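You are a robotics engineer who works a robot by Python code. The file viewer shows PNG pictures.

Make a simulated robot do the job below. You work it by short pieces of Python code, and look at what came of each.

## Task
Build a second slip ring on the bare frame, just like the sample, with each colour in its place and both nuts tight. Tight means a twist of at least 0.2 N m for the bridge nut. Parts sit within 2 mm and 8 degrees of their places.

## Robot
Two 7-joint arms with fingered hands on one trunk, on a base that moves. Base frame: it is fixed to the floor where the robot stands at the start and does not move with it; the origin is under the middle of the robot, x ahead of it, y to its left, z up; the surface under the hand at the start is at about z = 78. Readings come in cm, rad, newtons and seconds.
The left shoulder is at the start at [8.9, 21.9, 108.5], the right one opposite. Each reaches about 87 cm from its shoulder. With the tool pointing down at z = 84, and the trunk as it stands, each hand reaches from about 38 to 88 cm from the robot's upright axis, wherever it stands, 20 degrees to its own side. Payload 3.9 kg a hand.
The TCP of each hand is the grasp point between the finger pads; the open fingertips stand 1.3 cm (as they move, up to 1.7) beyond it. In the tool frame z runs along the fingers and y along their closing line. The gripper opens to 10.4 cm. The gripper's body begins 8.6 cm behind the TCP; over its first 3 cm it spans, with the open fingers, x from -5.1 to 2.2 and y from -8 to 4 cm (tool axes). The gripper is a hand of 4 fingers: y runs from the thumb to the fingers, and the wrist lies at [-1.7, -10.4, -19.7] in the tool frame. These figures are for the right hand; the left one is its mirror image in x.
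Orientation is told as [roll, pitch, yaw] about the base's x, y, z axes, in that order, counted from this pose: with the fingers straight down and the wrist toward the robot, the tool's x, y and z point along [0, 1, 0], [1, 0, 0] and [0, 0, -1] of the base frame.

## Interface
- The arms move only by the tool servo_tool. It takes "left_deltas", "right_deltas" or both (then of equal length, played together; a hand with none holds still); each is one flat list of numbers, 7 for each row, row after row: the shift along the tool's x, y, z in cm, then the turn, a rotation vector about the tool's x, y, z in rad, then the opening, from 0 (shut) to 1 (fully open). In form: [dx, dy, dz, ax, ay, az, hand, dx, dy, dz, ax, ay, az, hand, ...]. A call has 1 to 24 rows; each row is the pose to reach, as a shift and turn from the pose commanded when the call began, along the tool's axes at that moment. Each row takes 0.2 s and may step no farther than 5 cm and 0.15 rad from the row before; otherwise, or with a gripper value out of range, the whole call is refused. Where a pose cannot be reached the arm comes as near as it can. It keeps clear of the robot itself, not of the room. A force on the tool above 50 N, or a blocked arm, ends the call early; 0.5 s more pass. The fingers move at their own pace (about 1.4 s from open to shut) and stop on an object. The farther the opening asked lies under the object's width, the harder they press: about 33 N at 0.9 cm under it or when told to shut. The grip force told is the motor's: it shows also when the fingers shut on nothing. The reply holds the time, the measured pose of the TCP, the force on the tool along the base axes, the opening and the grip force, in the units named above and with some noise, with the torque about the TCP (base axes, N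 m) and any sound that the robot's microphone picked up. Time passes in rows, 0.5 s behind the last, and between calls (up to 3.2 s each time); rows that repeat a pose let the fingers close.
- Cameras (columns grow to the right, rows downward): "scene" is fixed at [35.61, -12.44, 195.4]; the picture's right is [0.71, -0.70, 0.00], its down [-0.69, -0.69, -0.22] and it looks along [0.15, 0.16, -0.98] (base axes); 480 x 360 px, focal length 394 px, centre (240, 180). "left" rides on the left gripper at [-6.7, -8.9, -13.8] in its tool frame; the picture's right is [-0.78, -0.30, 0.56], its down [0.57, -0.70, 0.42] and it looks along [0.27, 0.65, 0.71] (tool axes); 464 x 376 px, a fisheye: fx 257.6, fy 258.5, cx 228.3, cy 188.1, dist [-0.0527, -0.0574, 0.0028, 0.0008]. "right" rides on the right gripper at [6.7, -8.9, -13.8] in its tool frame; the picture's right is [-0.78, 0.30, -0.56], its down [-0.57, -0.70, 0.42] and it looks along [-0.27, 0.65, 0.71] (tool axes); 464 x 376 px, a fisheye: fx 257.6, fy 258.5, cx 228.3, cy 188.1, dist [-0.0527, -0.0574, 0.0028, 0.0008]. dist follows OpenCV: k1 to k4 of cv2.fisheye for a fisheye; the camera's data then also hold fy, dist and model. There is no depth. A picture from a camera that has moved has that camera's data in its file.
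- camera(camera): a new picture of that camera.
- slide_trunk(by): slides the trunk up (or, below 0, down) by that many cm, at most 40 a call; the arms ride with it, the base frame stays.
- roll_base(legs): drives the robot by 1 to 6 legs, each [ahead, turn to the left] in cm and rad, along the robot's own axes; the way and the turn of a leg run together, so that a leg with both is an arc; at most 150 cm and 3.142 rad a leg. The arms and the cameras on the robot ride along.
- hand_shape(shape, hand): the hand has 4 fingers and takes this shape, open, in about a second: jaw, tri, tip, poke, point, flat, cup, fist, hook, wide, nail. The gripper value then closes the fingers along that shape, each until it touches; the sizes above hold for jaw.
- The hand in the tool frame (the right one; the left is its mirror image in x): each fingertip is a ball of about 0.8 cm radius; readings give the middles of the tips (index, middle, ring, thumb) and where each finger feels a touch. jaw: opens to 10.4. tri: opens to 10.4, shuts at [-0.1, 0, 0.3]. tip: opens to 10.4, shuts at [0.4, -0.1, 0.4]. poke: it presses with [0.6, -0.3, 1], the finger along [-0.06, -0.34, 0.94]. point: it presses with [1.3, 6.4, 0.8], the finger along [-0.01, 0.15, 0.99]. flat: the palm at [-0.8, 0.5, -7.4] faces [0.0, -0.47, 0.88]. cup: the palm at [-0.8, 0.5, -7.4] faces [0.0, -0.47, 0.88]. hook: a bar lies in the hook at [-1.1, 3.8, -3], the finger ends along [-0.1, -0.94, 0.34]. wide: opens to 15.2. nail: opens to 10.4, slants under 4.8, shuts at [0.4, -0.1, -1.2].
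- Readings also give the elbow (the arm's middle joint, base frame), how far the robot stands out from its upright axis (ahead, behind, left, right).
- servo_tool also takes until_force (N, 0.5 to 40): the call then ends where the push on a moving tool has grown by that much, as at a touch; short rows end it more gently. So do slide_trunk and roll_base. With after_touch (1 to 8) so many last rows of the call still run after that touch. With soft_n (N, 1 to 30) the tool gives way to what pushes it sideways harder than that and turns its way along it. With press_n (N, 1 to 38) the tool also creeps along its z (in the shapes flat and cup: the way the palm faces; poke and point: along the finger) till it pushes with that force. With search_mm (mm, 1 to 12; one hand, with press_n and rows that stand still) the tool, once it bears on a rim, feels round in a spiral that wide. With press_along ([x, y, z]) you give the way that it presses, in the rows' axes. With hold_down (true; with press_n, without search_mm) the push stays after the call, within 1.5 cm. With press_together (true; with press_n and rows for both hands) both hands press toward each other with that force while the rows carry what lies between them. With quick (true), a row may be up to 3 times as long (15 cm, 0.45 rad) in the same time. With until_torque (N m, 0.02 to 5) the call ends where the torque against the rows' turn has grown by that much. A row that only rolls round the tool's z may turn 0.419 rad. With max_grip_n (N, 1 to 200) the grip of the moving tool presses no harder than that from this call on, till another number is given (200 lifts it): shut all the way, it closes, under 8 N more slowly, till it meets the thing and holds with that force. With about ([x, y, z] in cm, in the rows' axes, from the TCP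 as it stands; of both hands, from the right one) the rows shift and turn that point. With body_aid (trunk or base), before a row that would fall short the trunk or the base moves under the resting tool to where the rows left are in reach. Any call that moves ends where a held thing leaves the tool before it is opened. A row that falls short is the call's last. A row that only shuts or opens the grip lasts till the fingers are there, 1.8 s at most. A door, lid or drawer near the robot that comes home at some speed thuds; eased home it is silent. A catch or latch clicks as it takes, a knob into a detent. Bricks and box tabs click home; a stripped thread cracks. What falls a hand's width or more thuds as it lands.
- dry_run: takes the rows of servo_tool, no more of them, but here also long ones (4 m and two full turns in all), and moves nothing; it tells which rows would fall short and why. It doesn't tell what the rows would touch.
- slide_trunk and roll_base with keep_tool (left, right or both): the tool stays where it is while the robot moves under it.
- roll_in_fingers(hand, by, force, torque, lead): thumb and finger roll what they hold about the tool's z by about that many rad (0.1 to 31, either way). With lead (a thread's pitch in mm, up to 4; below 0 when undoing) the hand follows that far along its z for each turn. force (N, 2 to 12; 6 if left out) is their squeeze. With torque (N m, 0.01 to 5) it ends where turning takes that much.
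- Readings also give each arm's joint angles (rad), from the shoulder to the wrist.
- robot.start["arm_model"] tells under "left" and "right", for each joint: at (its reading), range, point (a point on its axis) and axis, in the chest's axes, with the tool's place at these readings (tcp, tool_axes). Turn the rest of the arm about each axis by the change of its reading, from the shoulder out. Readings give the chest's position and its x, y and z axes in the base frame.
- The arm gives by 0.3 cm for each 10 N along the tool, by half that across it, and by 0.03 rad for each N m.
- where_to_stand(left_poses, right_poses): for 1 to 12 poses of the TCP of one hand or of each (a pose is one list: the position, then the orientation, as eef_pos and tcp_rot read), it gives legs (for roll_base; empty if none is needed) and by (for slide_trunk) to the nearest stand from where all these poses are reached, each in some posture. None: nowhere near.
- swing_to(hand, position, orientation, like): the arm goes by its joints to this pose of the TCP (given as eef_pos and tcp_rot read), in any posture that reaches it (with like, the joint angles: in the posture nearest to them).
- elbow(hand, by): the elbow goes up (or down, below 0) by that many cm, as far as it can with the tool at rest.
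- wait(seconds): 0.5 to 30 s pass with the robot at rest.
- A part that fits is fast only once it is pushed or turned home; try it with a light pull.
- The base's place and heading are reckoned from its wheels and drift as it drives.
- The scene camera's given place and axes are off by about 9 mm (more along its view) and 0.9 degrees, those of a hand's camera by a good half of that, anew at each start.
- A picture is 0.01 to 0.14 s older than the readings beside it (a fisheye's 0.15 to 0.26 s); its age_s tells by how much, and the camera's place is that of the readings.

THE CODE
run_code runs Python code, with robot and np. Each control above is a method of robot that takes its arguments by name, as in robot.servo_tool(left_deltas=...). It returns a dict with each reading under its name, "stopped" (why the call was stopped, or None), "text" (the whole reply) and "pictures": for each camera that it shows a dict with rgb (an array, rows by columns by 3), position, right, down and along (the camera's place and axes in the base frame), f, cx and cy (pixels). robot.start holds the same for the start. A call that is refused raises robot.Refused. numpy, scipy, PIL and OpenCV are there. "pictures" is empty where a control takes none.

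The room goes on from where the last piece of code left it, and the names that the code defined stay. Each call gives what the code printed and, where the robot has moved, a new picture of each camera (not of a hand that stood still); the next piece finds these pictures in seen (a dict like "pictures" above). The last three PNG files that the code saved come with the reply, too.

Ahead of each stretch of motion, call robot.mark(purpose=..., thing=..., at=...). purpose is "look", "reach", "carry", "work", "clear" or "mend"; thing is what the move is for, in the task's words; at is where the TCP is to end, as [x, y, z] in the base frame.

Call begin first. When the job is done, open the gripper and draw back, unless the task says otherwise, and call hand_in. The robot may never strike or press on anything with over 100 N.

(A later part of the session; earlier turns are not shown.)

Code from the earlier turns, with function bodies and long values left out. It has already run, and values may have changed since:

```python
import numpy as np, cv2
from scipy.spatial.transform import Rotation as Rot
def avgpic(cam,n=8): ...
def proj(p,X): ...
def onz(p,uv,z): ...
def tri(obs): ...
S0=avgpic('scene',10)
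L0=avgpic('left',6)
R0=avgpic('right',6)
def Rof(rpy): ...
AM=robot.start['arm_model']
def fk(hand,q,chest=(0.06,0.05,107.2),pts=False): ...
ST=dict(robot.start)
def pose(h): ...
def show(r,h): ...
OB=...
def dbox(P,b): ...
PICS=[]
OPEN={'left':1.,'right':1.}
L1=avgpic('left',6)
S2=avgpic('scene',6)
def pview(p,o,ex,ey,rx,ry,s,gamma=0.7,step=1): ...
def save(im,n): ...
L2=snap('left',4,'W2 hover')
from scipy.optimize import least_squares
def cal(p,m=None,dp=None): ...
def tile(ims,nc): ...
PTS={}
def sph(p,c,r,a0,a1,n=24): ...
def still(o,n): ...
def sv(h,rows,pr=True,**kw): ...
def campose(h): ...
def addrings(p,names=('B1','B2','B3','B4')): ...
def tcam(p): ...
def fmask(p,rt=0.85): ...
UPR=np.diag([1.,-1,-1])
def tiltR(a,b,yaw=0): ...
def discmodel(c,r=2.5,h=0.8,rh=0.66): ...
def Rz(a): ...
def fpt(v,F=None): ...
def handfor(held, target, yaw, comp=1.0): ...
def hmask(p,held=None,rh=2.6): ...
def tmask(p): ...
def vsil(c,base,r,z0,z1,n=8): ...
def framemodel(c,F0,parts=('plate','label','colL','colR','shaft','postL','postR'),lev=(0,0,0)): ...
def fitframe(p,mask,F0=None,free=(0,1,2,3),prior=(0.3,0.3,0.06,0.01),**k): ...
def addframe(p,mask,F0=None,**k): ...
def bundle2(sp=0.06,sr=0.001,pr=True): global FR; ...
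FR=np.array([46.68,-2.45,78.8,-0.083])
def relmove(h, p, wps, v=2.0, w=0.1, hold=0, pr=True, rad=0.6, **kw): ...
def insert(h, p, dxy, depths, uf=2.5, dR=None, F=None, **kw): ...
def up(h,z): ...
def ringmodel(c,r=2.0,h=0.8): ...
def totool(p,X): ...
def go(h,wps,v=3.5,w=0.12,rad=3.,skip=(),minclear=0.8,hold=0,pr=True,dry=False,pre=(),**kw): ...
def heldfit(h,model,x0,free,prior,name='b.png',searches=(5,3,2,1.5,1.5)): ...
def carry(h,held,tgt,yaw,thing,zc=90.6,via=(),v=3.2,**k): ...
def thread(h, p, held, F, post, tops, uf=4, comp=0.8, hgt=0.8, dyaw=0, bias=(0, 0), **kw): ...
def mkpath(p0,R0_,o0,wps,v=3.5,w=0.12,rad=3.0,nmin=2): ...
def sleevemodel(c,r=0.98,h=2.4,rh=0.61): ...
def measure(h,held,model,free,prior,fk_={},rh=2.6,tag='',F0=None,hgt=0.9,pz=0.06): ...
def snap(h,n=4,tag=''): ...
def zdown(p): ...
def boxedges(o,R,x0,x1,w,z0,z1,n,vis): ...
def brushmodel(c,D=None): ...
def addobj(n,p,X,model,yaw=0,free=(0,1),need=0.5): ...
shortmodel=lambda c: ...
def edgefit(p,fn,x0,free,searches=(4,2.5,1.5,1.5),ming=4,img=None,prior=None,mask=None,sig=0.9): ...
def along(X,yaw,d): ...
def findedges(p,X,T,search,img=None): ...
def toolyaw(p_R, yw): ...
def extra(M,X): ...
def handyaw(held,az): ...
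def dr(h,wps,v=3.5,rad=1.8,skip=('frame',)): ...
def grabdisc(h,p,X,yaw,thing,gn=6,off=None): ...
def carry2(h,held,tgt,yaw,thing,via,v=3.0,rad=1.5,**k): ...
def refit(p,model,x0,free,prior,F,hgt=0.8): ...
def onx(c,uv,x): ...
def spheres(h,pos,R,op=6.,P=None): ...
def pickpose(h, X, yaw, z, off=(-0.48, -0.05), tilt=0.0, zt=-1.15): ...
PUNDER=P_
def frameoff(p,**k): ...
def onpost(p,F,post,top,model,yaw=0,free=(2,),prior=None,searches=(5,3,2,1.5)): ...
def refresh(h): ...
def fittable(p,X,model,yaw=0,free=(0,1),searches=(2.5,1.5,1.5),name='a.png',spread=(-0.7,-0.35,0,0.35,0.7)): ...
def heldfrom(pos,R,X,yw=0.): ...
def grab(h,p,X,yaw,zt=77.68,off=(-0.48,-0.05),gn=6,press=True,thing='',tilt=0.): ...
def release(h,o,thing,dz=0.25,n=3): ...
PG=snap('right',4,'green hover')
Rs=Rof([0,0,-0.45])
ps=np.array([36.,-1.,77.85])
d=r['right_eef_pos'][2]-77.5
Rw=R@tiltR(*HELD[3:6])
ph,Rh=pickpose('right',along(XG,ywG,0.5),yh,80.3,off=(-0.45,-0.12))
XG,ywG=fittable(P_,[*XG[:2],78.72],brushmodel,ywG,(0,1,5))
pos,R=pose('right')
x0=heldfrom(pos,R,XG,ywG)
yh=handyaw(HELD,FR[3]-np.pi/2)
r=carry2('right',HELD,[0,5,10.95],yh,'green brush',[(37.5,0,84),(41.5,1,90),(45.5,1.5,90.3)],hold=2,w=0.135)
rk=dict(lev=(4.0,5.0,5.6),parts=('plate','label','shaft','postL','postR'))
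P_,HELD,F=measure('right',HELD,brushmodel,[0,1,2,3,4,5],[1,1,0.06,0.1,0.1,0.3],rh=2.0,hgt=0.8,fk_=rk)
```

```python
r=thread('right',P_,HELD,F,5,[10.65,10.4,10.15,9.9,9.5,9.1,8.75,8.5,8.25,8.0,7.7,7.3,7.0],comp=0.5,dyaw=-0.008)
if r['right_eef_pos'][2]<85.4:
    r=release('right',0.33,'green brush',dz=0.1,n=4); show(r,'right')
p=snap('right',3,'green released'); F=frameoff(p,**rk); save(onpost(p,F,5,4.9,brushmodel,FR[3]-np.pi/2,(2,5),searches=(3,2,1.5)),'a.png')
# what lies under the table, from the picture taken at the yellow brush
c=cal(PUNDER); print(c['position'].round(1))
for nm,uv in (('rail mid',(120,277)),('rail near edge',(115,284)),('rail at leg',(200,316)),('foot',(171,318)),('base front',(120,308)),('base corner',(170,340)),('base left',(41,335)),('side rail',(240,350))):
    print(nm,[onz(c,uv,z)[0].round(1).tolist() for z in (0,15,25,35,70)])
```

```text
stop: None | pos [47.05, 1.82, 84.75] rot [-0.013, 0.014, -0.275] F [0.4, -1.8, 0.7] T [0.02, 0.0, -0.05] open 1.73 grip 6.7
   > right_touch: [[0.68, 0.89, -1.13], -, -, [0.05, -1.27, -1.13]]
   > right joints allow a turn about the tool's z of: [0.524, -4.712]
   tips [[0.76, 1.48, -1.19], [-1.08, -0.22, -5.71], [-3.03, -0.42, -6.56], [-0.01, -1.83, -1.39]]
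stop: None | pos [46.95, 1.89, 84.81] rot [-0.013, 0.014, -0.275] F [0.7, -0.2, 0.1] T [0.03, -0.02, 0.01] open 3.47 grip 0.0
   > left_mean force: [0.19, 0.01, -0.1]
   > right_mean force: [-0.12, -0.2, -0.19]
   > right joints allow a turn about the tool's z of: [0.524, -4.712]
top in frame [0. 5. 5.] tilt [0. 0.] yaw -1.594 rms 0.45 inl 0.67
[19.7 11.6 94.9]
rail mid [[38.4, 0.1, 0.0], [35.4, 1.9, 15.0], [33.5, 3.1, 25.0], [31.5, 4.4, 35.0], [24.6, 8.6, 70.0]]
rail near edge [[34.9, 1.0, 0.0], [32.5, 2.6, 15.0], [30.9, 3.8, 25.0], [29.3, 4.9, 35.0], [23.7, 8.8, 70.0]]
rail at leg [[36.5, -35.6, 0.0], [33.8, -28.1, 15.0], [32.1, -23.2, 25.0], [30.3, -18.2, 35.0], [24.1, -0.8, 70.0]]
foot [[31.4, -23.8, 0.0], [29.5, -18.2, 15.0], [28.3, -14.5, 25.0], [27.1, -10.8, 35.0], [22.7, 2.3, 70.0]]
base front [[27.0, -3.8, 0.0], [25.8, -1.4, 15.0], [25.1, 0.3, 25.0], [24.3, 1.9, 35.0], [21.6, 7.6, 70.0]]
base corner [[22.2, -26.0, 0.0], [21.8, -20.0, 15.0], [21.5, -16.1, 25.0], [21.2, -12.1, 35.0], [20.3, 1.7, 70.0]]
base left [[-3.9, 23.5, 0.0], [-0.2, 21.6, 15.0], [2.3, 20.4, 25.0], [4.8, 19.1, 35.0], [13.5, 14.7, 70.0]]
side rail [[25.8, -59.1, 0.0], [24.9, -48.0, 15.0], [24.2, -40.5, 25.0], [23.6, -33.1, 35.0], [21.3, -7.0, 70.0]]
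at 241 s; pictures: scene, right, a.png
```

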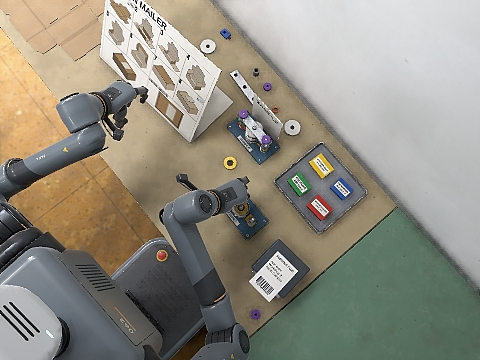

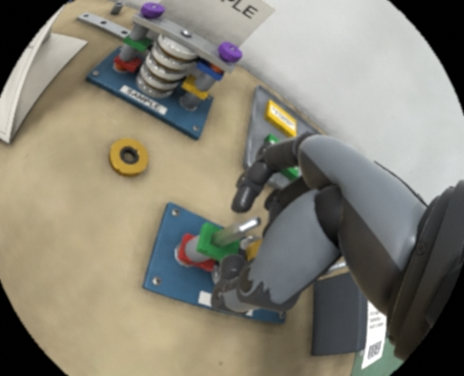

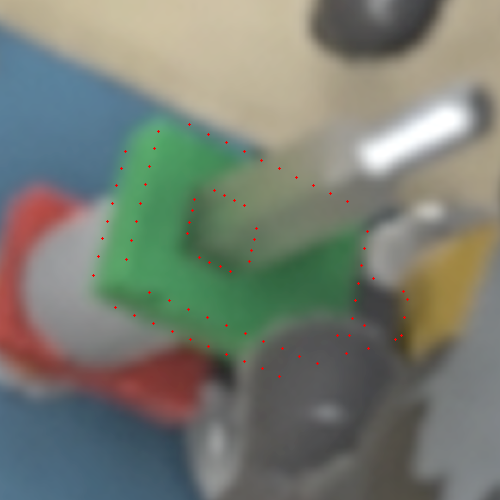

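```python
SC=dict(S2)
def blob(p,uv,model,z,yaw=0,free=(0,1)):
    q=dict(p); q.update(position=UPR@p['position'],right=UPR@p['right'],down=UPR@p['down'],along=UPR@p['along'])
    X=onz(p,uv,z)[0]; x,i=edgefit(q,model(q),[*(UPR@X),0,0,yaw],free,searches=(2,1.5,1.2),ming=3); return proj(q,x[:3])[0],UPR@x[:3],x[5],i
so=[]
for p,n,uv,mod in ((S0,'B1',(230,162.5),ringmodel),(S0,'B2',(201,175),ringmodel),(S0,'B3',(170.5,186),ringmodel),(S0,'B4',(160,157.5),ringmodel),(S0,'W3',(292.5,127.5),discmodel),(S0,'W4',(204.7,253.7),discmodel),(S0,'W5',(231,287),discmodel),(S0,'O2',(344.5,232.5),shortmodel)):
    so.append((PTS[n],blob(p,uv,mod,78.77)[0]))
so+=[(np.array([40.62,35.95,78.75]),blob(S0,(140.7,135.5),discmodel,78.77)[0]),(PTS['nutL'],np.array([243,113.3])),(PTS['nutR'],np.array([266.2,139.2])),(PTS['br1'],None)]
so=[a for a in so if a[1] is not None]
def scam(v):
    q=dict(S2); M=Rot.from_rotvec(v[3:]).as_matrix()@np.stack([S2['right'],S2['down'],S2['along']],1); q.update(position=S2['position']+v[:3],right=M[:,0],down=M[:,1],along=M[:,2]); return q
o=least_squares(lambda v:np.r_[np.concatenate([(proj(scam(v),X)[0]-uv)/0.3 for X,uv in so]),v/[.7,.7,1.2,.012,.012,.012]],np.zeros(6)); SCV=o.x; print(o.x.round(3),o.fun.round(1))
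SC=scam(SCV)
def scene(n=4):
    p=avgpic('scene',n); q=dict(SC); q['rgb']=p['rgb']; return q
S3=scene(8)
im1=pview(S3,[0,0,78.77],[0,-1,0],[1,0,0],(-50,0),(68,92),26,gamma=1,step=2)
im2=pview(cal(L0),[0,0,77.97],[0,-1,0],[1,0,0],(-50,0),(68,92),26,gamma=1,step=2)
save(np.concatenate([im1,im2],0),'a.png')
PWF=[p for p in PICS if p.get('tag')=='W4 released'][0]
im3=pview(cal(R0),[0,0,77.97],[0,-1,0],[1,0,0],(-50,0),(68,92),26,gamma=1,step=2)
im4=pview(S3,[0,0,77.97],[0,-1,0],[1,0,0],(-50,0),(68,92),26,gamma=1,step=2)
save(np.concatenate([im3,im4],0),'b.png')
```

```text
[-0.223  0.151  0.613 -0.02   0.007  0.006] [ 0.2  0.2  0.3  0.4  0.7  0.2  0.8  0.1 -0.5  0.6 -0.3  0.1 -0.6  0.2  0.7 -0.4 -0.5 -0.5  0.5 -0.4 -1.2 -0.5 -0.3  0.2  0.5 -1.7  0.6  0.5]
at 241 s; pictures: a.png, b.png
```

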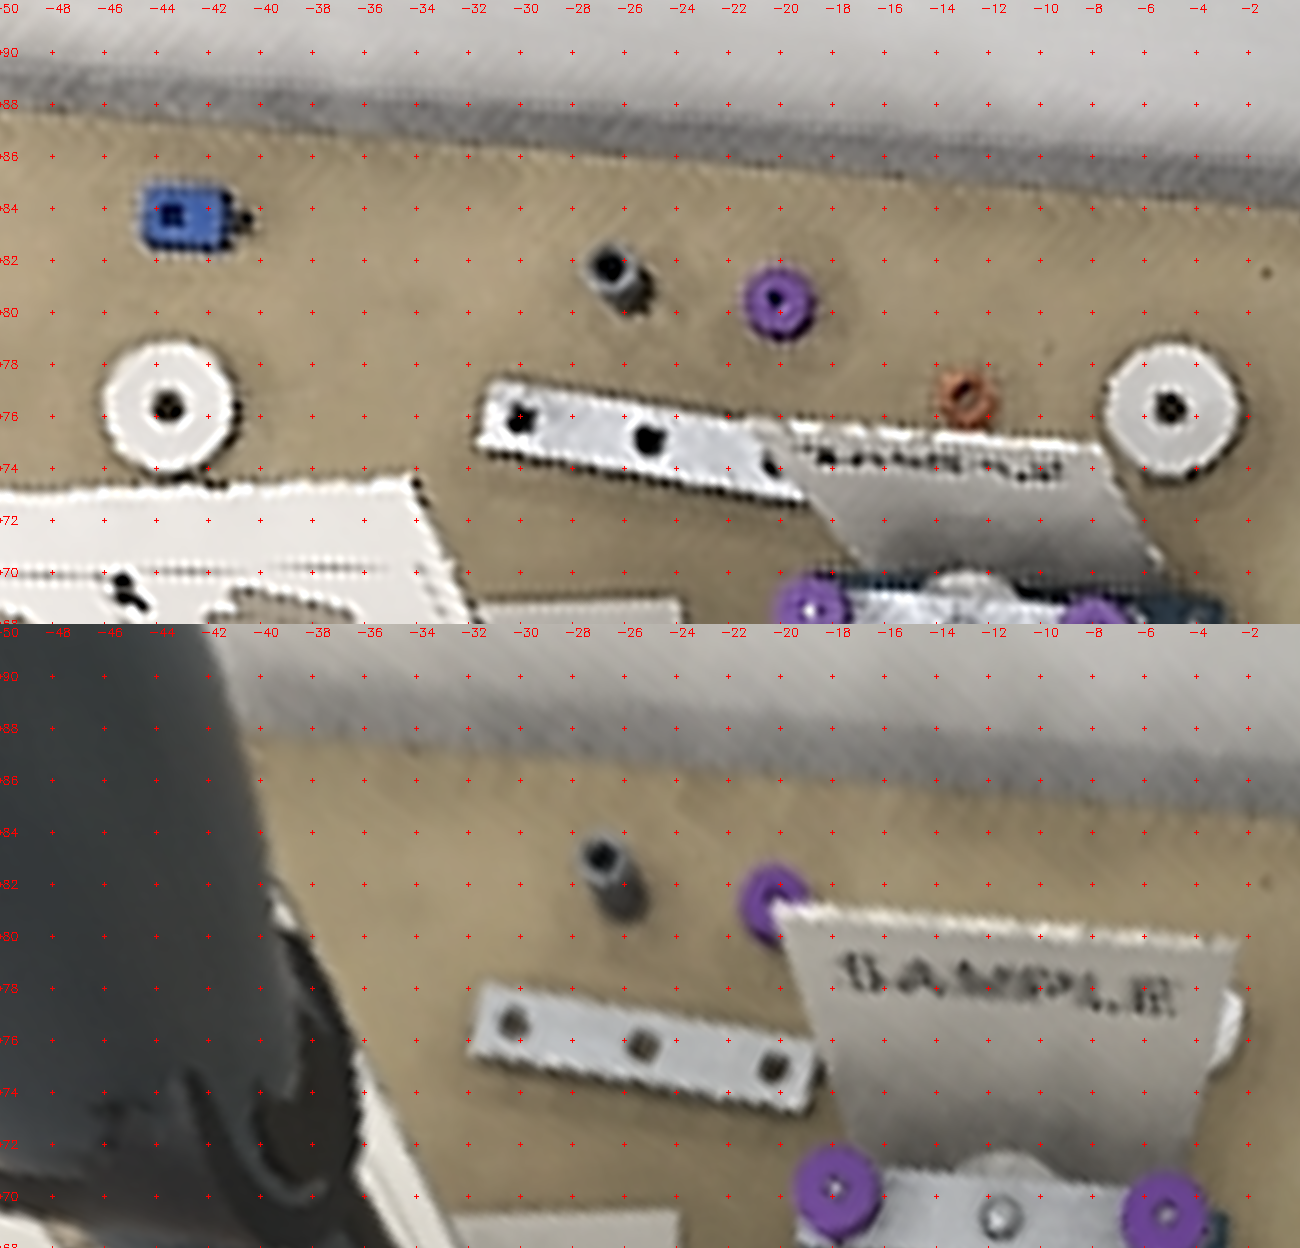

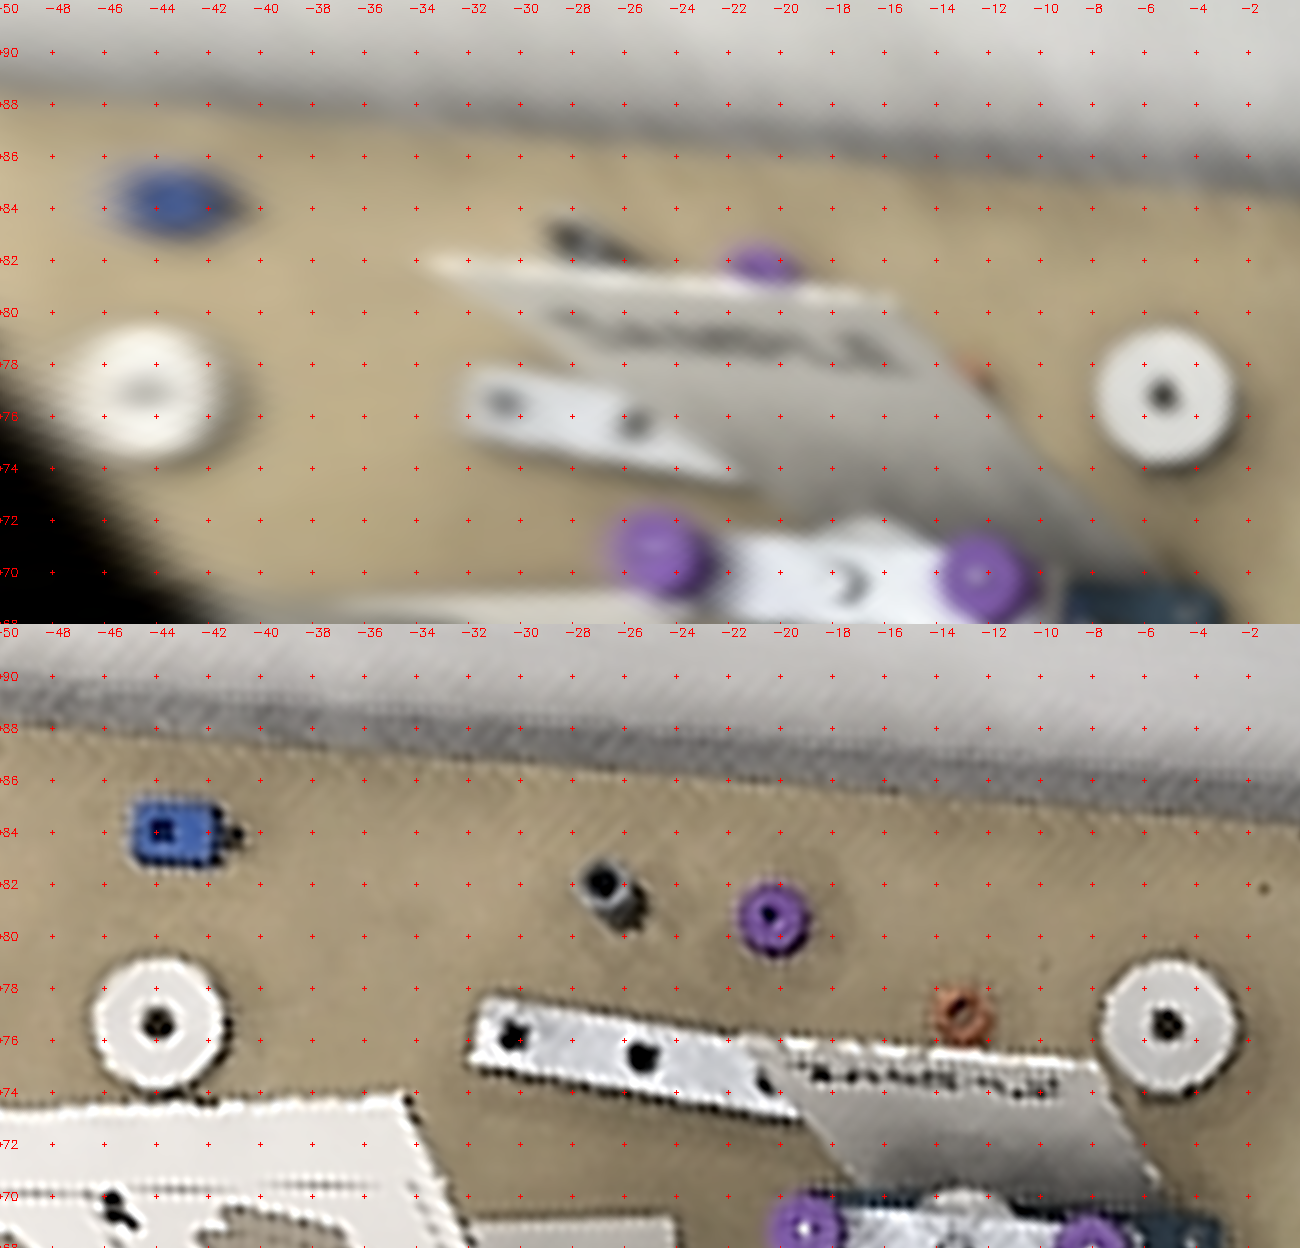

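```python
uvc=proj(SC,[73.7,34.3,78.77])[0]
print('card top',tri([(cal(L1),np.array((107,116.5))),(cal(L2),np.array((173.5,102))),(SC,uvc)]))
print('sign',PTS['signTR'],tri([(cal(L1),np.array((211,132))),(cal(L0),np.array((270,206))),(cal(L2),np.array((259.5,112)))]))
print('card top edge, left',onz(SC,[(143,0)],104.3).round(1),'bottom left',onz(SC,[(99.5,55.5)],78.3).round(1))
def armsph(h,q,chest,Rb=np.eye(3),tb=np.zeros(3)):
    pos,R,P,A=fk(h,q,chest,True); a6=A[5]; a5=(P[5]-P[4])/np.linalg.norm(P[5]-P[4]); C=[];r=[]
    H=P[5]+6.0*a6*(1 if h=='left' else SGR)
    for t in np.linspace(0,1,5): C.append(P[1]*(1-t)+P[3]*t); r.append(5.2)
    for t in np.linspace(0,1,4): C.append(P[3]*(1-t)+(P[4]+2*a5)*t); r.append(4.6)
    s0=P[4]+2*a5
    for t in np.linspace(0.15,1,8): C.append(s0*(1-t)+H*t+ (H-P[5])*0.35*np.sin(np.pi*t)); r.append(3.5)
    C+=[H,P[5],P[5]*1.25-H*0.25]; r+=[4.2,4.3,3.9]
    return np.array(C)@Rb.T+tb,np.array(r),Rb@pos+tb,Rb@R
SGR=1
def handsph(h,pos,R,op):
    C,r=spheres(h,pos,R,op); k=np.ones(len(r),bool); k[2]=False; return C[k],r[k]
def overlay(p,sets,s=3):
    im=cv2.resize(p['rgb'],None,fx=s,fy=s,interpolation=cv2.INTER_CUBIC)
    for C,r in sets:
        for c_,r_,uv in zip(C,r,proj(SC,C)):
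            cv2.circle(im,(int((uv[0]+.33)*s),int((uv[1]+.33)*s)),int(r_*394.5/((c_-SC['position'])@SC['along'])*s),(255,0,0),1)
    return im
sets=[]
for h in ('left','right'):
    C,r,pos,R=armsph(h,robot.start[h+'_joint angles'],(0.06,0.05,107.2)); sets+=[(C,r),handsph(h,pos,R,10)]
save(overlay(S0,sets),'a.png')
sets=[]
for h in ('left','right'):
    C,r,pos,R=armsph(h,ST[h+'_joint angles'],ST['chest position']); sets+=[(C,r),handsph(h,pos,R,OPEN[h]*10.4)]
save(overlay(S3,sets),'b.png')
```

```text
card top (array([ 65.37315137,  24.07713032, 104.29407991]), [array([0.1, 0.1]), array([-0.7,  0.2]), array([0.3, 0.2])])
sign [69.63468207  4.86299656 94.15970861] (array([70.53972512, 16.66723795, 94.3281857 ]), [array([ 1.1, -1.2]), array([0.6, 0.1]), array([-1.3,  0.8])])
card top edge, left [[ 64.3  52.6 104.3]] bottom left [[49.  65.5 78.3]]
at 241 s; pictures: a.png, b.png
```

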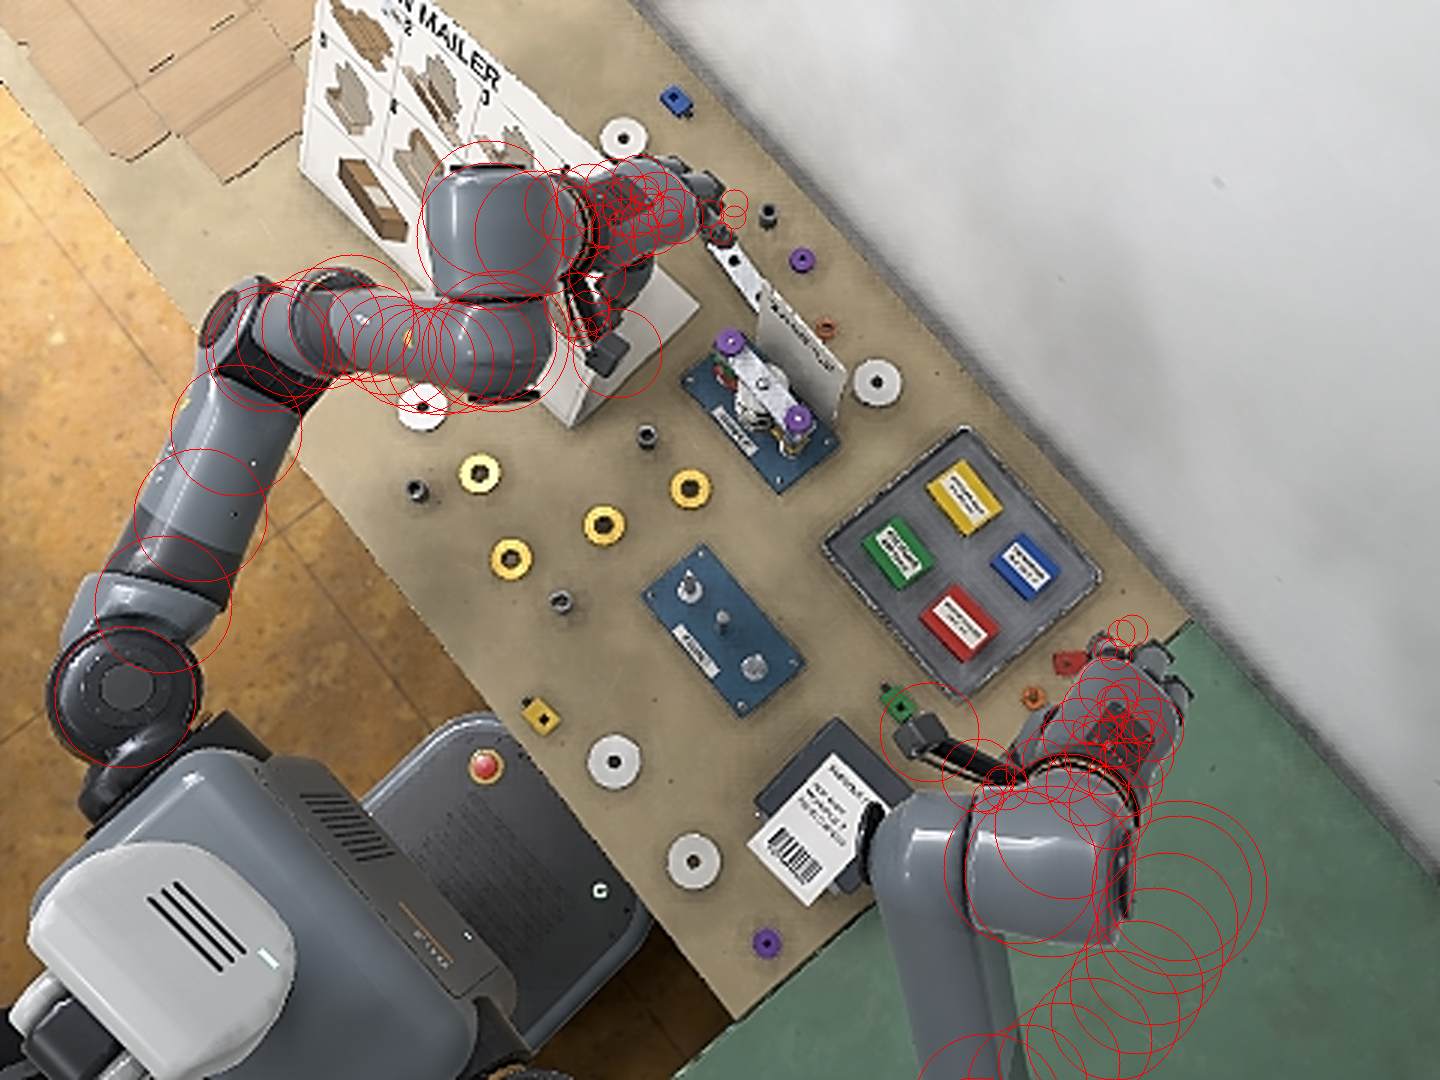

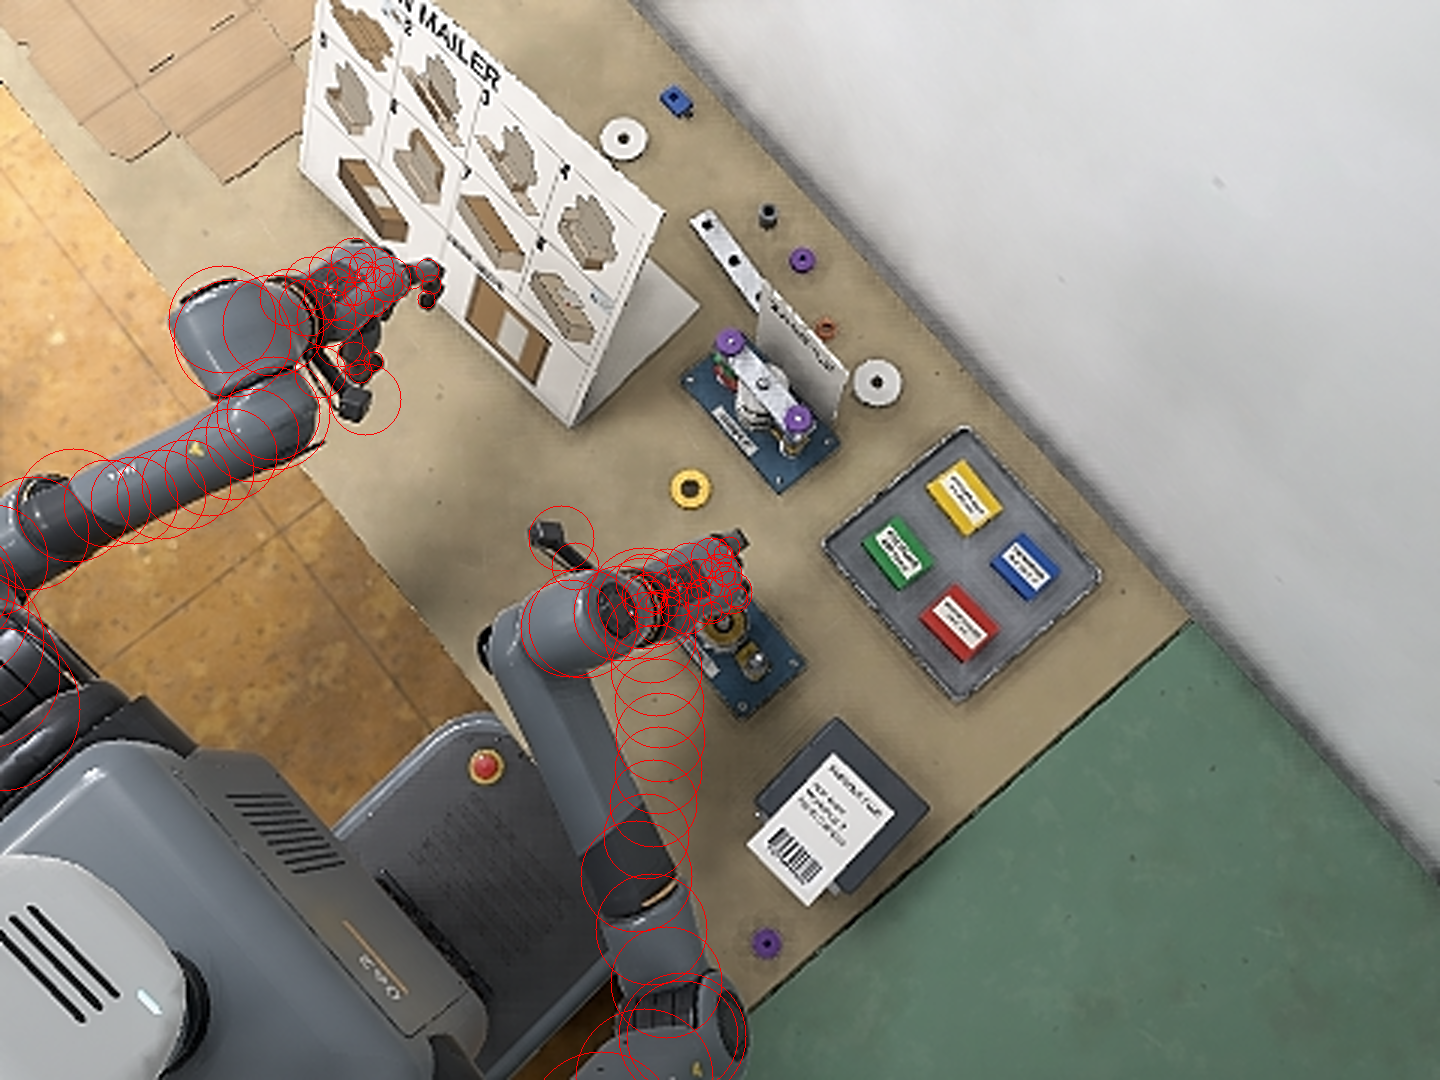

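```python
SGR=-1
def rodr(a,th):
    K=np.array([[0,-a[2],a[1]],[a[2],0,-a[0]],[-a[1],a[0],0]]); return np.eye(3)+np.sin(th)[:,None,None]*K+(1-np.cos(th))[:,None,None]*(K@K)
def bfk(h,Q):
    m=AM[h]; N=len(Q); R=np.tile(np.eye(3),(N,1,1)); t=np.zeros((N,3)); P=np.zeros((N,7,3)); A=np.zeros((N,7,3))
    for i in range(7):
        a=np.array(m['axis'][i]); a=a/np.linalg.norm(a); p=np.array(m['point'][i]); P[:,i]=R@p+t; A[:,i]=R@a
        Ri=rodr(a,Q[:,i]-m['at'][i]); t=np.einsum('nij,nj->ni',R,p-Ri@p)+t; R=R@Ri
    return R@np.array(m['tcp'])+t,R@np.array(m['tool_axes']).T,P,A
def bik(h,pos,R,Q,it=45,mg=0.03):
    rg=np.array(AM[h]['range']); Q=Q.copy()
    for k in range(it):
        p,Rt,P,A=bfk(h,Q); e=np.c_[(pos-p)/20,Rot.from_matrix(R@Rt.transpose(0,2,1)).as_rotvec()]
        J=np.concatenate([np.cross(A,p[:,None]-P)/20,A],2).transpose(0,2,1)
        dq=(J.transpose(0,2,1)@np.linalg.solve(J@J.transpose(0,2,1)+2e-3*np.eye(6),e[...,None]))[...,0]
        dq*=np.minimum(1,0.35/np.maximum(np.abs(dq).max(1),1e-9))[:,None]; Q=np.clip(Q+dq,rg[:,0]+mg,rg[:,1]-mg)
    return Q,np.linalg.norm(e[:,:3],axis=1)*20+np.linalg.norm(e[:,3:],axis=1)*20
def HS(h,op):
    C,r=spheres(h,np.zeros(3),np.eye(3),op); s=1 if h=='right' else -1
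    C[0]=[6.95*s,-9.5,-14.4]; r[0]=2.1; r[1]=1.6; k=np.ones(len(r),bool); k[2]=False; r[3]=3.6; return C[k],r[k]
def barm(h,Q):
    pos,R,P,A=bfk(h,Q); a6=A[:,5]*(1 if h=='left' else -1); a5=P[:,5]-P[:,4]; a5/=np.linalg.norm(a5,axis=1,keepdims=True); W=P[:,5]; H=W+6*a6; s0=P[:,4]+2*a5
    C=[P[:,1]*(1-t)+P[:,3]*t for t in np.linspace(0,1,6)]+[P[:,3]*(1-t)+s0*t for t in np.linspace(0,1,4)]+[s0*(1-t)+H*t+(H-W)*0.35*np.sin(np.pi*t) for t in np.linspace(0.1,0.95,11)]+[H,W+2*a6,W,W-1.5*a6]
    return np.stack(C,1),np.array([5.2]*6+[4.6]*4+[3.4]*11+[4.1,3.8,3.7,3.9]),pos,R
def dquad(P,o,u,v):
    d=P-o; lu,lv=np.linalg.norm(u),np.linalg.norm(v); a=np.clip(d@u/lu,0,lu); b=np.clip(d@v/lv,0,lv)
    return np.linalg.norm(d-a[...,None]*u/lu-b[...,None]*v/lv,axis=-1)
WALL0=85.7
ENV={'card':lambda P:dquad(P,np.array([50.1,23.45,78.3]),np.array([15.3,0.55,26.0]),np.array([-1.3,42.3,0]))-0.2,
 'sign':lambda P:dquad(P,np.array([69.65,4.8,78.]),np.array([0,0,16.3]),np.array([0.95,11.95,0]))-0.2,
 'sample':lambda P:np.minimum(dbox(P,([63,4.6,77],[68.3,17.9,88.3])),dbox(P,([60.6,3.4,77],[70.8,19.8,79]))),
 'frame':lambda P:np.minimum(dbox(P,([45.9,-7.8,77],[47.5,3.2,88.4])),dbox(P,([44,-8.7,77],[49.4,4,86.2]))),
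 'printer':lambda P:np.minimum(dbox(P,OB['printer']),dbox(P,OB['label'])),'tray':lambda P:np.minimum(dbox(P,OB['tray']),dbox(P,OB['boxes'])),
 'wall':lambda P:(WALL0+0.079*P[...,1]-P[...,0])*0.997}
def envd(C,r,skip=()):
    return {k:(f(C)-r).min(-1) for k,f in ENV.items() if k not in skip}
def standT(st): return Rz(st[2]),np.array([st[0],st[1],st[3]])
def selfd(Cc,r):   # chest frame
    return np.minimum((dbox(Cc,([-12,-15,-45],[11.5,15,10]))-r),(dbox(Cc,([-10,-9,10],[10,9,35]))-r)).min(-1)
def pinchpose(X,az,tilt,h='left',w=2.0,pitch=0.):
    # X: middle between the two fingertip balls; az: direction thumb -> index; tilt about that line
    s=1 if h=='right' else -1; a=np.array([s*(0.8+0.035*w),w/2+0.35,-1.2]); b=np.array([0.0,-w/2-0.7,-1.33]); mid=(a+b)/2
    u=a-b; dl=np.arctan2(u[0],u[1])*0.8
    R=Rot.from_rotvec(tilt*np.array([np.cos(az),np.sin(az),0])).as_matrix()@Rot.from_rotvec(pitch*np.array([-np.sin(az),np.cos(az),0])).as_matrix()@Rof([0,0,az-dl])
    return np.array(X)-R@mid,R
TASK={'W3':([76.3,5,78.95],5.,None),'blue':([83.75,42.5,78.95],4.,[-1.62,1.52]),'W1':([76.4,43.6,78.95],5.,None),'G4':([81.2,26.1,79.7],2.,None),'O1':([76.8,12.9,78.95],2.,None),
 'bridge':([75.2,25.07,78.95],2.6,[-0.154,2.99,-3.0,2.85]),'N1':([80.3,20.1,79.1],2.8,None),'B1':([54.45,10.3,78.95],4,None),'N2':([28.6,-26.5,79.1],2.8,None)}
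def handcands(n,h='left',lifts=(0,4,10)):
    X,w,azs=TASK[n]; out=[]; Ch,rh=HS(h,w+0.9)
    for az in (azs or np.arange(-np.pi,np.pi,0.2)):
        for tl in np.arange(-0.5,0.51,0.1):
            p,R=pinchpose(X,az,tl,h,w); C=np.r_[Ch,[[-1.7 if h=='right' else 1.7,-10.4,-19.7]]]@R.T+p; r=np.r_[rh,3.7]
            d=min(min(envd(C+[0,0,z],r).values()) for z in lifts); out.append((d,az,tl,p,R))
    return out
HC={n:handcands(n) for n in TASK}
for n,l in HC.items():
    print(n,[(round(float(az),2),round(float(tl),1),round(float(d),1)) for d,az,tl,_,_ in sorted(l,key=lambda a:-(min(a[0],3)-3*abs(a[2])))[:7]])
```

```text
W3 [(1.06, 0.2, 2.1), (0.86, 0.3, 2.4), (0.86, 0.4, 2.3), (0.86, 0.2, 1.7), (-2.34, 0.2, 1.6), (-2.34, 0.3, 1.8), (1.06, 0.1, 1.0)]
blue [(1.52, -0.5, 2.4), (-1.62, 0.5, 1.8), (-1.62, 0.4, 1.3), (-1.62, 0.3, 0.9), (-1.62, 0.2, 0.6), (-1.62, 0.1, 0.1), (1.52, -0.4, 0.9)]
W1 [(-2.14, -0.0, 3.3), (-1.94, -0.0, 5.2), (-1.74, -0.0, 3.9), (1.26, -0.0, 3.9), (1.46, -0.0, 3.3), (-2.34, 0.1, 3.1), (-2.14, 0.1, 4.9)]
G4 [(0.46, -0.0, 2.0), (-1.94, 0.3, 2.8), (-2.14, 0.3, 2.7), (-1.94, 0.2, 2.4), (0.46, -0.1, 2.1), (-2.14, 0.4, 3.2), (-1.94, 0.4, 3.2)]
O1 [(-1.94, -0.0, 3.3), (-1.74, -0.0, 2.9), (-2.14, 0.1, 3.0), (-1.94, 0.1, 3.4), (-1.74, -0.1, 2.6), (-2.14, 0.2, 2.7), (-1.74, 0.1, 2.4)]
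bridge [(-3.0, 0.5, 0.5), (2.85, -0.5, 0.4), (-3.0, 0.4, 0.1), (2.85, -0.4, 0.1), (2.85, -0.3, -0.3), (-3.0, 0.3, -0.3), (2.85, -0.2, -0.7)]
N1 [(-1.94, 0.2, 2.9), (-1.94, 0.3, 3.2), (-2.14, 0.3, 2.9), (-1.74, 0.3, 2.8), (-1.74, 0.2, 2.5), (-2.14, 0.4, 3.7), (-1.94, 0.4, 3.6)]
B1 [(1.46, -0.0, 2.8), (-1.54, 0.1, 2.7), (-1.54, 0.2, 3.2), (-1.34, 0.2, 3.0), (1.26, 0.2, 3.3), (1.26, 0.1, 2.7), (-1.14, 0.2, 2.9)]
N2 [(1.26, -0.0, 3.2), (1.46, -0.0, 3.6), (1.66, -0.0, 3.5), (1.86, -0.0, 3.1), (1.26, -0.1, 3.5), (1.46, -0.1, 4.4), (1.66, -0.1, 4.4)]
at 241 s; pictures: none, as the robot has not moved
```

```python
import inspect
p=scene(4)
save(cv2.resize(p['rgb'].astype(np.uint8),None,fx=3,fy=3,interpolation=cv2.INTER_CUBIC),'a.png')
```

```text
at 241 s; pictures: a.png
```

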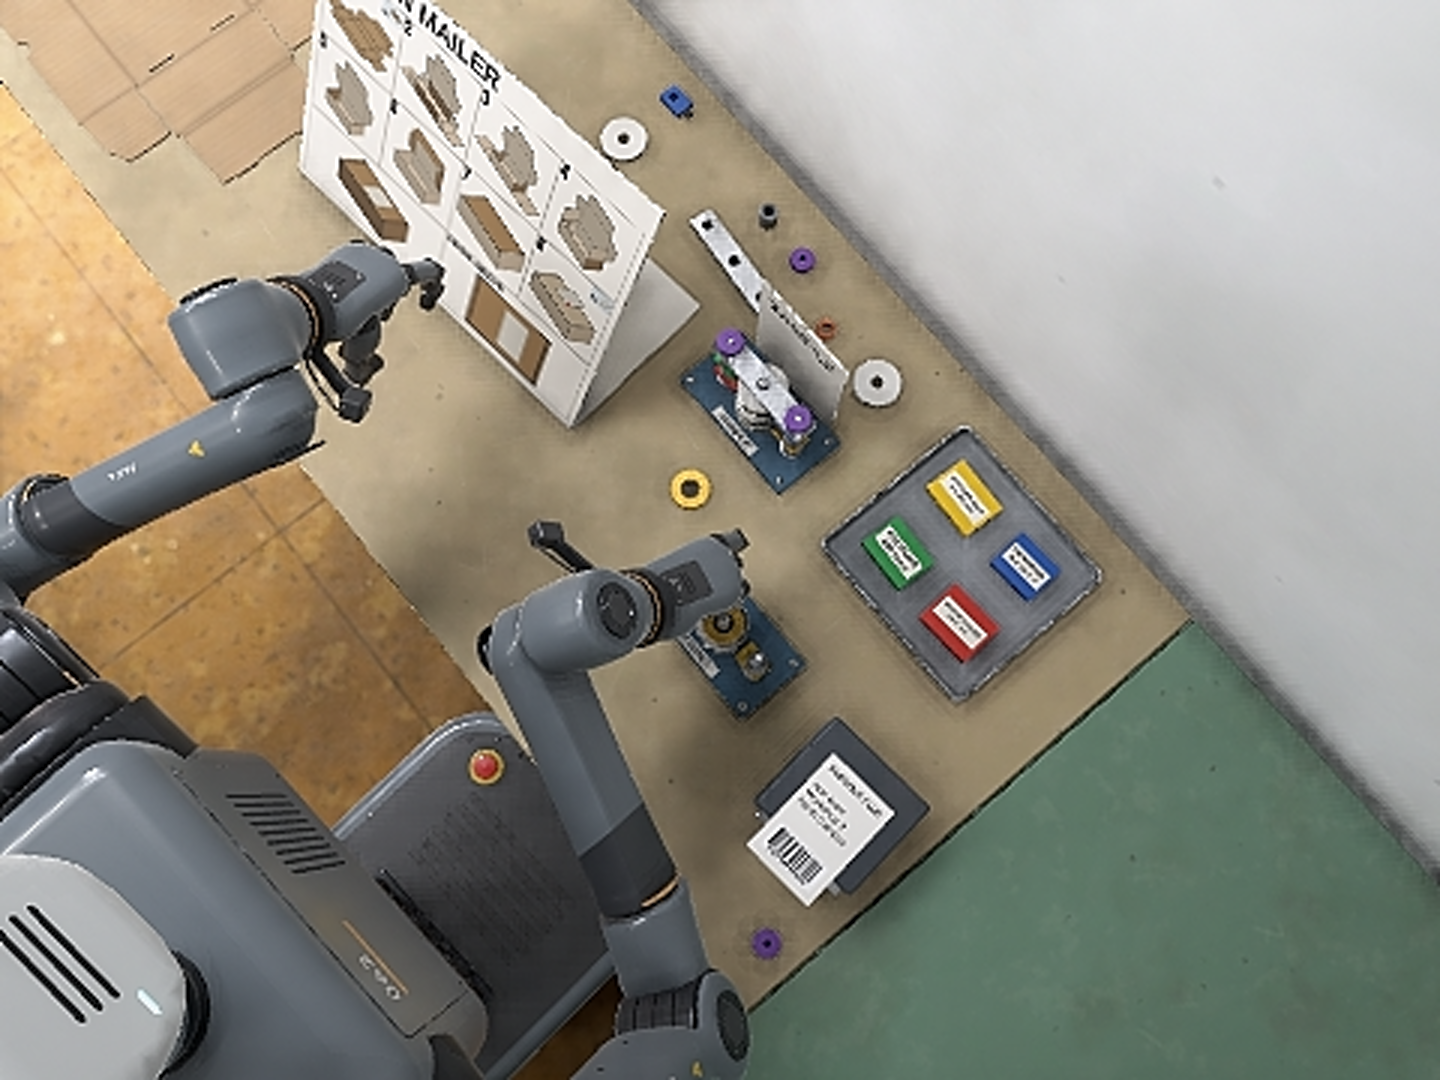

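```python
import time
rng=np.random.default_rng(1)
def place_cands(n,h='left'):
    X,w,azs={'shaft':(fpt([0,0,6.0]),5.0,None),'postL':(fpt([0,5,7.5]),2.8,None),'postR':(fpt([0,-5,7.5]),2.8,None),'brg':(fpt([0,0,7.9]),2.6,[-0.08,3.06]),'brush':(fpt([0,-5,6.2]),2.4,[-0.08,3.06])}[n]
    out=[]
    for az in (azs or np.arange(-np.pi,np.pi,0.2)):
        p,R=pinchpose(X,az,0,h,w); out.append((3.,az,0.,p,R))
    return out
CAND={}
for n,c in HC.items():
    dm=max(x[0] for x in c); k=[x for x in c if x[0]>=min(1.3,dm-0.6) and (abs(x[2])<0.31 or n in('blue','bridge'))]
    k=sorted(k,key=lambda x:-(min(x[0],2.5)-2*abs(x[2])))
    # thin out: at most 2 tilts for each azimuth
    seen_={};kk=[]
    for x in k:
        a=round(x[1],2); seen_[a]=seen_.get(a,0)+1
        if seen_[a]<=1 or n in('blue','bridge'): kk.append(x)
    CAND[n]=kk; print(n,len(kk),[(round(float(x[1]),2),round(float(x[2]),1),round(float(x[0]),1)) for x in sorted(kk,key=lambda x:x[1])])
for n in('shaft','postL','postR','brg','brush'): CAND[n]=place_cands(n)
```

```text
W3 4 [(-2.34, 0.3, 1.8), (0.66, 0.3, 1.6), (0.86, 0.3, 2.4), (1.06, 0.2, 2.1)]
blue 3 [(-1.62, 0.5, 1.8), (-1.62, 0.4, 1.3), (1.52, -0.5, 2.4)]
W1 21 [(-2.74, 0.3, 1.9), (-2.54, 0.2, 2.7), (-2.34, 0.1, 3.1), (-2.14, -0.0, 3.3), (-1.94, -0.0, 5.2), (-1.74, -0.0, 3.9), (-1.54, -0.1, 3.3), (-1.34, -0.2, 3.0), (-1.14, -0.3, 2.9), (-0.94, -0.3, 1.8), (0.66, 0.3, 2.5), (0.86, 0.2, 3.3), (1.06, 0.1, 3.7), (1.26, -0.0, 3.9), (1.46, -0.0, 3.3), (1.66, -0.1, 3.0), (1.86, -0.2, 3.1), (2.06, -0.3, 3.2), (2.26, -0.3, 2.3), (2.46, -0.3, 1.8), (2.66, -0.3, 1.5)]
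G4 14 [(-2.14, 0.3, 2.7), (-1.94, 0.2, 2.4), (-1.74, 0.3, 2.3), (-1.54, 0.3, 2.0), (-1.34, 0.3, 1.7), (-1.14, 0.3, 1.6), (-0.94, 0.2, 1.5), (-0.74, 0.2, 1.7), (-0.54, -0.0, 1.5), (0.06, -0.1, 1.3), (0.26, -0.0, 1.5), (0.46, -0.0, 2.0), (0.66, -0.2, 2.2), (0.86, -0.0, 1.7)]
O1 6 [(-2.54, 0.3, 1.5), (-2.34, 0.2, 2.3), (-2.14, 0.1, 3.0), (-1.94, -0.0, 3.3), (-1.74, -0.0, 2.9), (-1.54, -0.0, 2.0)]
bridge 4 [(-3.0, 0.5, 0.5), (-3.0, 0.4, 0.1), (2.85, -0.5, 0.4), (2.85, -0.4, 0.1)]
N1 9 [(-2.14, 0.3, 2.9), (-1.94, 0.2, 2.9), (-1.74, 0.2, 2.5), (-1.54, 0.3, 2.4), (-1.34, 0.2, 1.8), (-1.14, 0.1, 1.4), (-0.94, 0.1, 1.6), (0.66, 0.3, 1.8), (0.86, 0.1, 1.6)]
B1 19 [(-2.34, -0.0, 1.4), (-1.94, 0.3, 2.0), (-1.74, 0.2, 2.9), (-1.54, 0.1, 2.7), (-1.34, 0.1, 2.5), (-1.14, 0.1, 2.5), (-0.94, 0.1, 2.5), (-0.74, -0.0, 1.8), (-0.54, 0.1, 1.3), (0.66, -0.1, 1.7), (0.86, -0.3, 1.9), (1.06, 0.2, 2.3), (1.26, 0.1, 2.7), (1.46, -0.0, 2.8), (1.66, -0.0, 2.1), (1.86, -0.0, 1.7), (2.06, -0.1, 1.9), (2.26, -0.0, 1.7), (2.46, -0.0, 1.5)]
N2 17 [(-2.34, 0.3, 2.0), (-2.14, 0.3, 2.0), (-1.94, 0.3, 1.8), (-1.74, 0.3, 1.8), (-1.54, 0.3, 1.6), (-0.34, 0.3, 1.4), (0.66, -0.2, 1.3), (0.86, -0.3, 2.3), (1.06, -0.0, 2.4), (1.26, -0.0, 3.2), (1.46, -0.0, 3.6), (1.66, -0.0, 3.5), (1.86, -0.0, 3.1), (2.06, -0.0, 2.7), (2.26, -0.1, 2.5), (2.46, -0.3, 2.4), (2.66, -0.3, 1.6)]
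at 241 s; pictures: none, as the robot has not moved
```

```python
RG=np.array(AM['left']['range'])
def solve(n,st,ns=30,h='left',cands=None):
    Rb,tb=standT(st); c=cands or CAND[n]; rg=np.array(AM[h]['range'])
    P=np.repeat(np.array([(x[3]-tb)@Rb for x in c]),ns,0); Rr=np.repeat(np.array([Rb.T@x[4] for x in c]),ns,0); idx=np.repeat(np.arange(len(c)),ns)
    Wr=P+Rr@np.array([1.7 if h=='left' else -1.7,-10.4,-19.7]); d=np.linalg.norm(Wr-np.array(AM[h]['point'][1]),axis=1); k=(d<64.5)&(d>22)
    if not k.any(): return []
    P,Rr,idx=P[k],Rr[k],idx[k]
    Q=rg[:,0]+(rg[:,1]-rg[:,0])*(0.1+0.8*rng.random((len(P),7))); Q,e=bik(h,P,Rr,Q,40); k=e<0.15
    if not k.any(): return []
    Q,idx=Q[k],idx[k]; C,r,_,_=barm(h,Q); Cw=C@Rb.T+tb
    da=np.min(list(envd(Cw,r).values()),0); ds=selfd(C[:,4:],r[4:]); jm=np.minimum(Q-rg[:,0],rg[:,1]-Q).min(1); hd=np.array([c[i][0] for i in idx])
    sc=np.minimum.reduce([np.minimum(hd,2.5)+1.5 if n!='bridge' else hd*0+4,da,ds+1,jm*20])
    o=np.argsort(-sc); return [(sc[i],c[idx[i]][1],c[idx[i]][2],hd[i],da[i],ds[i],jm[i],Q[i]) for i in o]
t0=time.time(); RES={}
for y in (10,22,34,46):
  for zc in (110,120,130):
    st=(7.7+0.08*y,y,-1.65,zc); row=[]
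    for n in ('W3','blue','W1','G4','O1','bridge','N1','B1','N2','brush','brg'):
        s=solve(n,st,16 if len(CAND[n])>8 else 40); RES[st,n]=s; row.append('%s %.1f(%.1f)'%(n,s[0][0],s[0][1]) if s else n+' -')
    print(y,zc,' '.join(row))
print(time.time()-t0)
```

```text
10 110 W3 3.9(0.9) blue 2.6(1.5) W1 4.0(0.9) G4 3.2(-0.7) O1 2.4(-1.7) bridge -0.1(2.9) N1 3.3(-1.3) B1 4.0(1.3) N2 4.0(1.3) brush 4.0(3.1) brg 4.0(3.1)
10 120 W3 3.9(0.9) blue 1.9(1.5) W1 3.5(1.3) G4 3.2(-0.7) O1 2.7(-1.7) bridge 0.1(2.9) N1 3.9(-1.5) B1 4.0(1.5) N2 4.0(1.3) brush 4.0(3.1) brg 3.1(3.1)
10 130 W3 3.9(0.9) blue - W1 0.6(1.1) G4 3.2(-0.7) O1 3.5(-1.5) bridge - N1 3.1(-0.9) B1 4.0(1.5) N2 4.0(1.3) brush 4.0(3.1) brg 4.0(3.1)
22 110 W3 3.9(0.9) blue -2.4(-1.6) W1 2.8(2.3) G4 3.2(-1.3) O1 1.8(-1.5) bridge -0.0(2.9) N1 3.3(-1.3) B1 3.8(1.1) N2 4.0(1.3) brush 4.0(3.1) brg 2.0(3.1)
22 120 W3 3.9(0.9) blue 3.9(1.5) W1 4.0(2.1) G4 3.2(-1.3) O1 2.1(-1.5) bridge -0.0(2.9) N1 3.9(-1.5) B1 4.0(1.5) N2 4.0(1.3) brush 4.0(3.1) brg 4.0(3.1)
22 130 W3 3.9(0.9) blue 3.9(1.5) W1 4.0(1.3) G4 3.5(-1.5) O1 3.9(-1.7) bridge 0.1(2.9) N1 3.9(-1.5) B1 4.0(1.5) N2 4.0(1.3) brush 4.0(-0.1) brg 4.0(-0.1)
34 110 W3 3.9(0.9) blue 3.9(1.5) W1 4.0(1.5) G4 3.2(-1.3) O1 3.5(-1.5) bridge -0.1(2.9) N1 3.9(-1.5) B1 4.0(1.5) N2 4.0(1.3) brush 4.0(-0.1) brg 4.0(-0.1)
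34 120 W3 3.9(0.9) blue 3.9(1.5) W1 4.0(1.1) G4 3.0(0.3) O1 3.5(-1.5) bridge -0.2(2.9) N1 3.9(-1.5) B1 4.0(1.5) N2 4.0(2.1) brush 4.0(-0.1) brg 4.0(-0.1)
34 130 W3 3.9(0.9) blue 3.9(1.5) W1 4.0(1.3) G4 3.4(-1.5) O1 3.5(-1.5) bridge 0.1(2.9) N1 3.3(-1.3) B1 4.0(1.5) N2 3.5(-2.1) brush 4.0(-0.1) brg 4.0(-0.1)
46 110 W3 3.9(0.9) blue 3.9(1.5) W1 4.0(1.3) G4 3.6(-1.7) O1 3.5(-1.5) bridge 0.1(-3.0) N1 3.9(-1.5) B1 4.0(1.5) N2 3.5(-2.1) brush 4.0(-0.1) brg 4.0(-0.1)
46 120 W3 3.9(0.9) blue 3.9(1.5) W1 4.0(1.3) G4 3.0(0.3) O1 4.0(-1.7) bridge 0.1(-3.0) N1 3.3(-1.3) B1 4.0(1.5) N2 3.5(-2.1) brush 4.0(-0.1) brg 4.0(-0.1)
46 130 W3 2.6(-2.3) blue 3.9(1.5) W1 4.0(1.1) G4 3.1(-1.1) O1 4.0(-1.7) bridge -0.2(-3.0) N1 3.9(-1.5) B1 4.0(1.5) N2 3.5(-2.1) brush 4.0(-0.1) brg 4.0(-0.1)
24.08368492126465
at 241 s; pictures: none, as the robot has not moved
```

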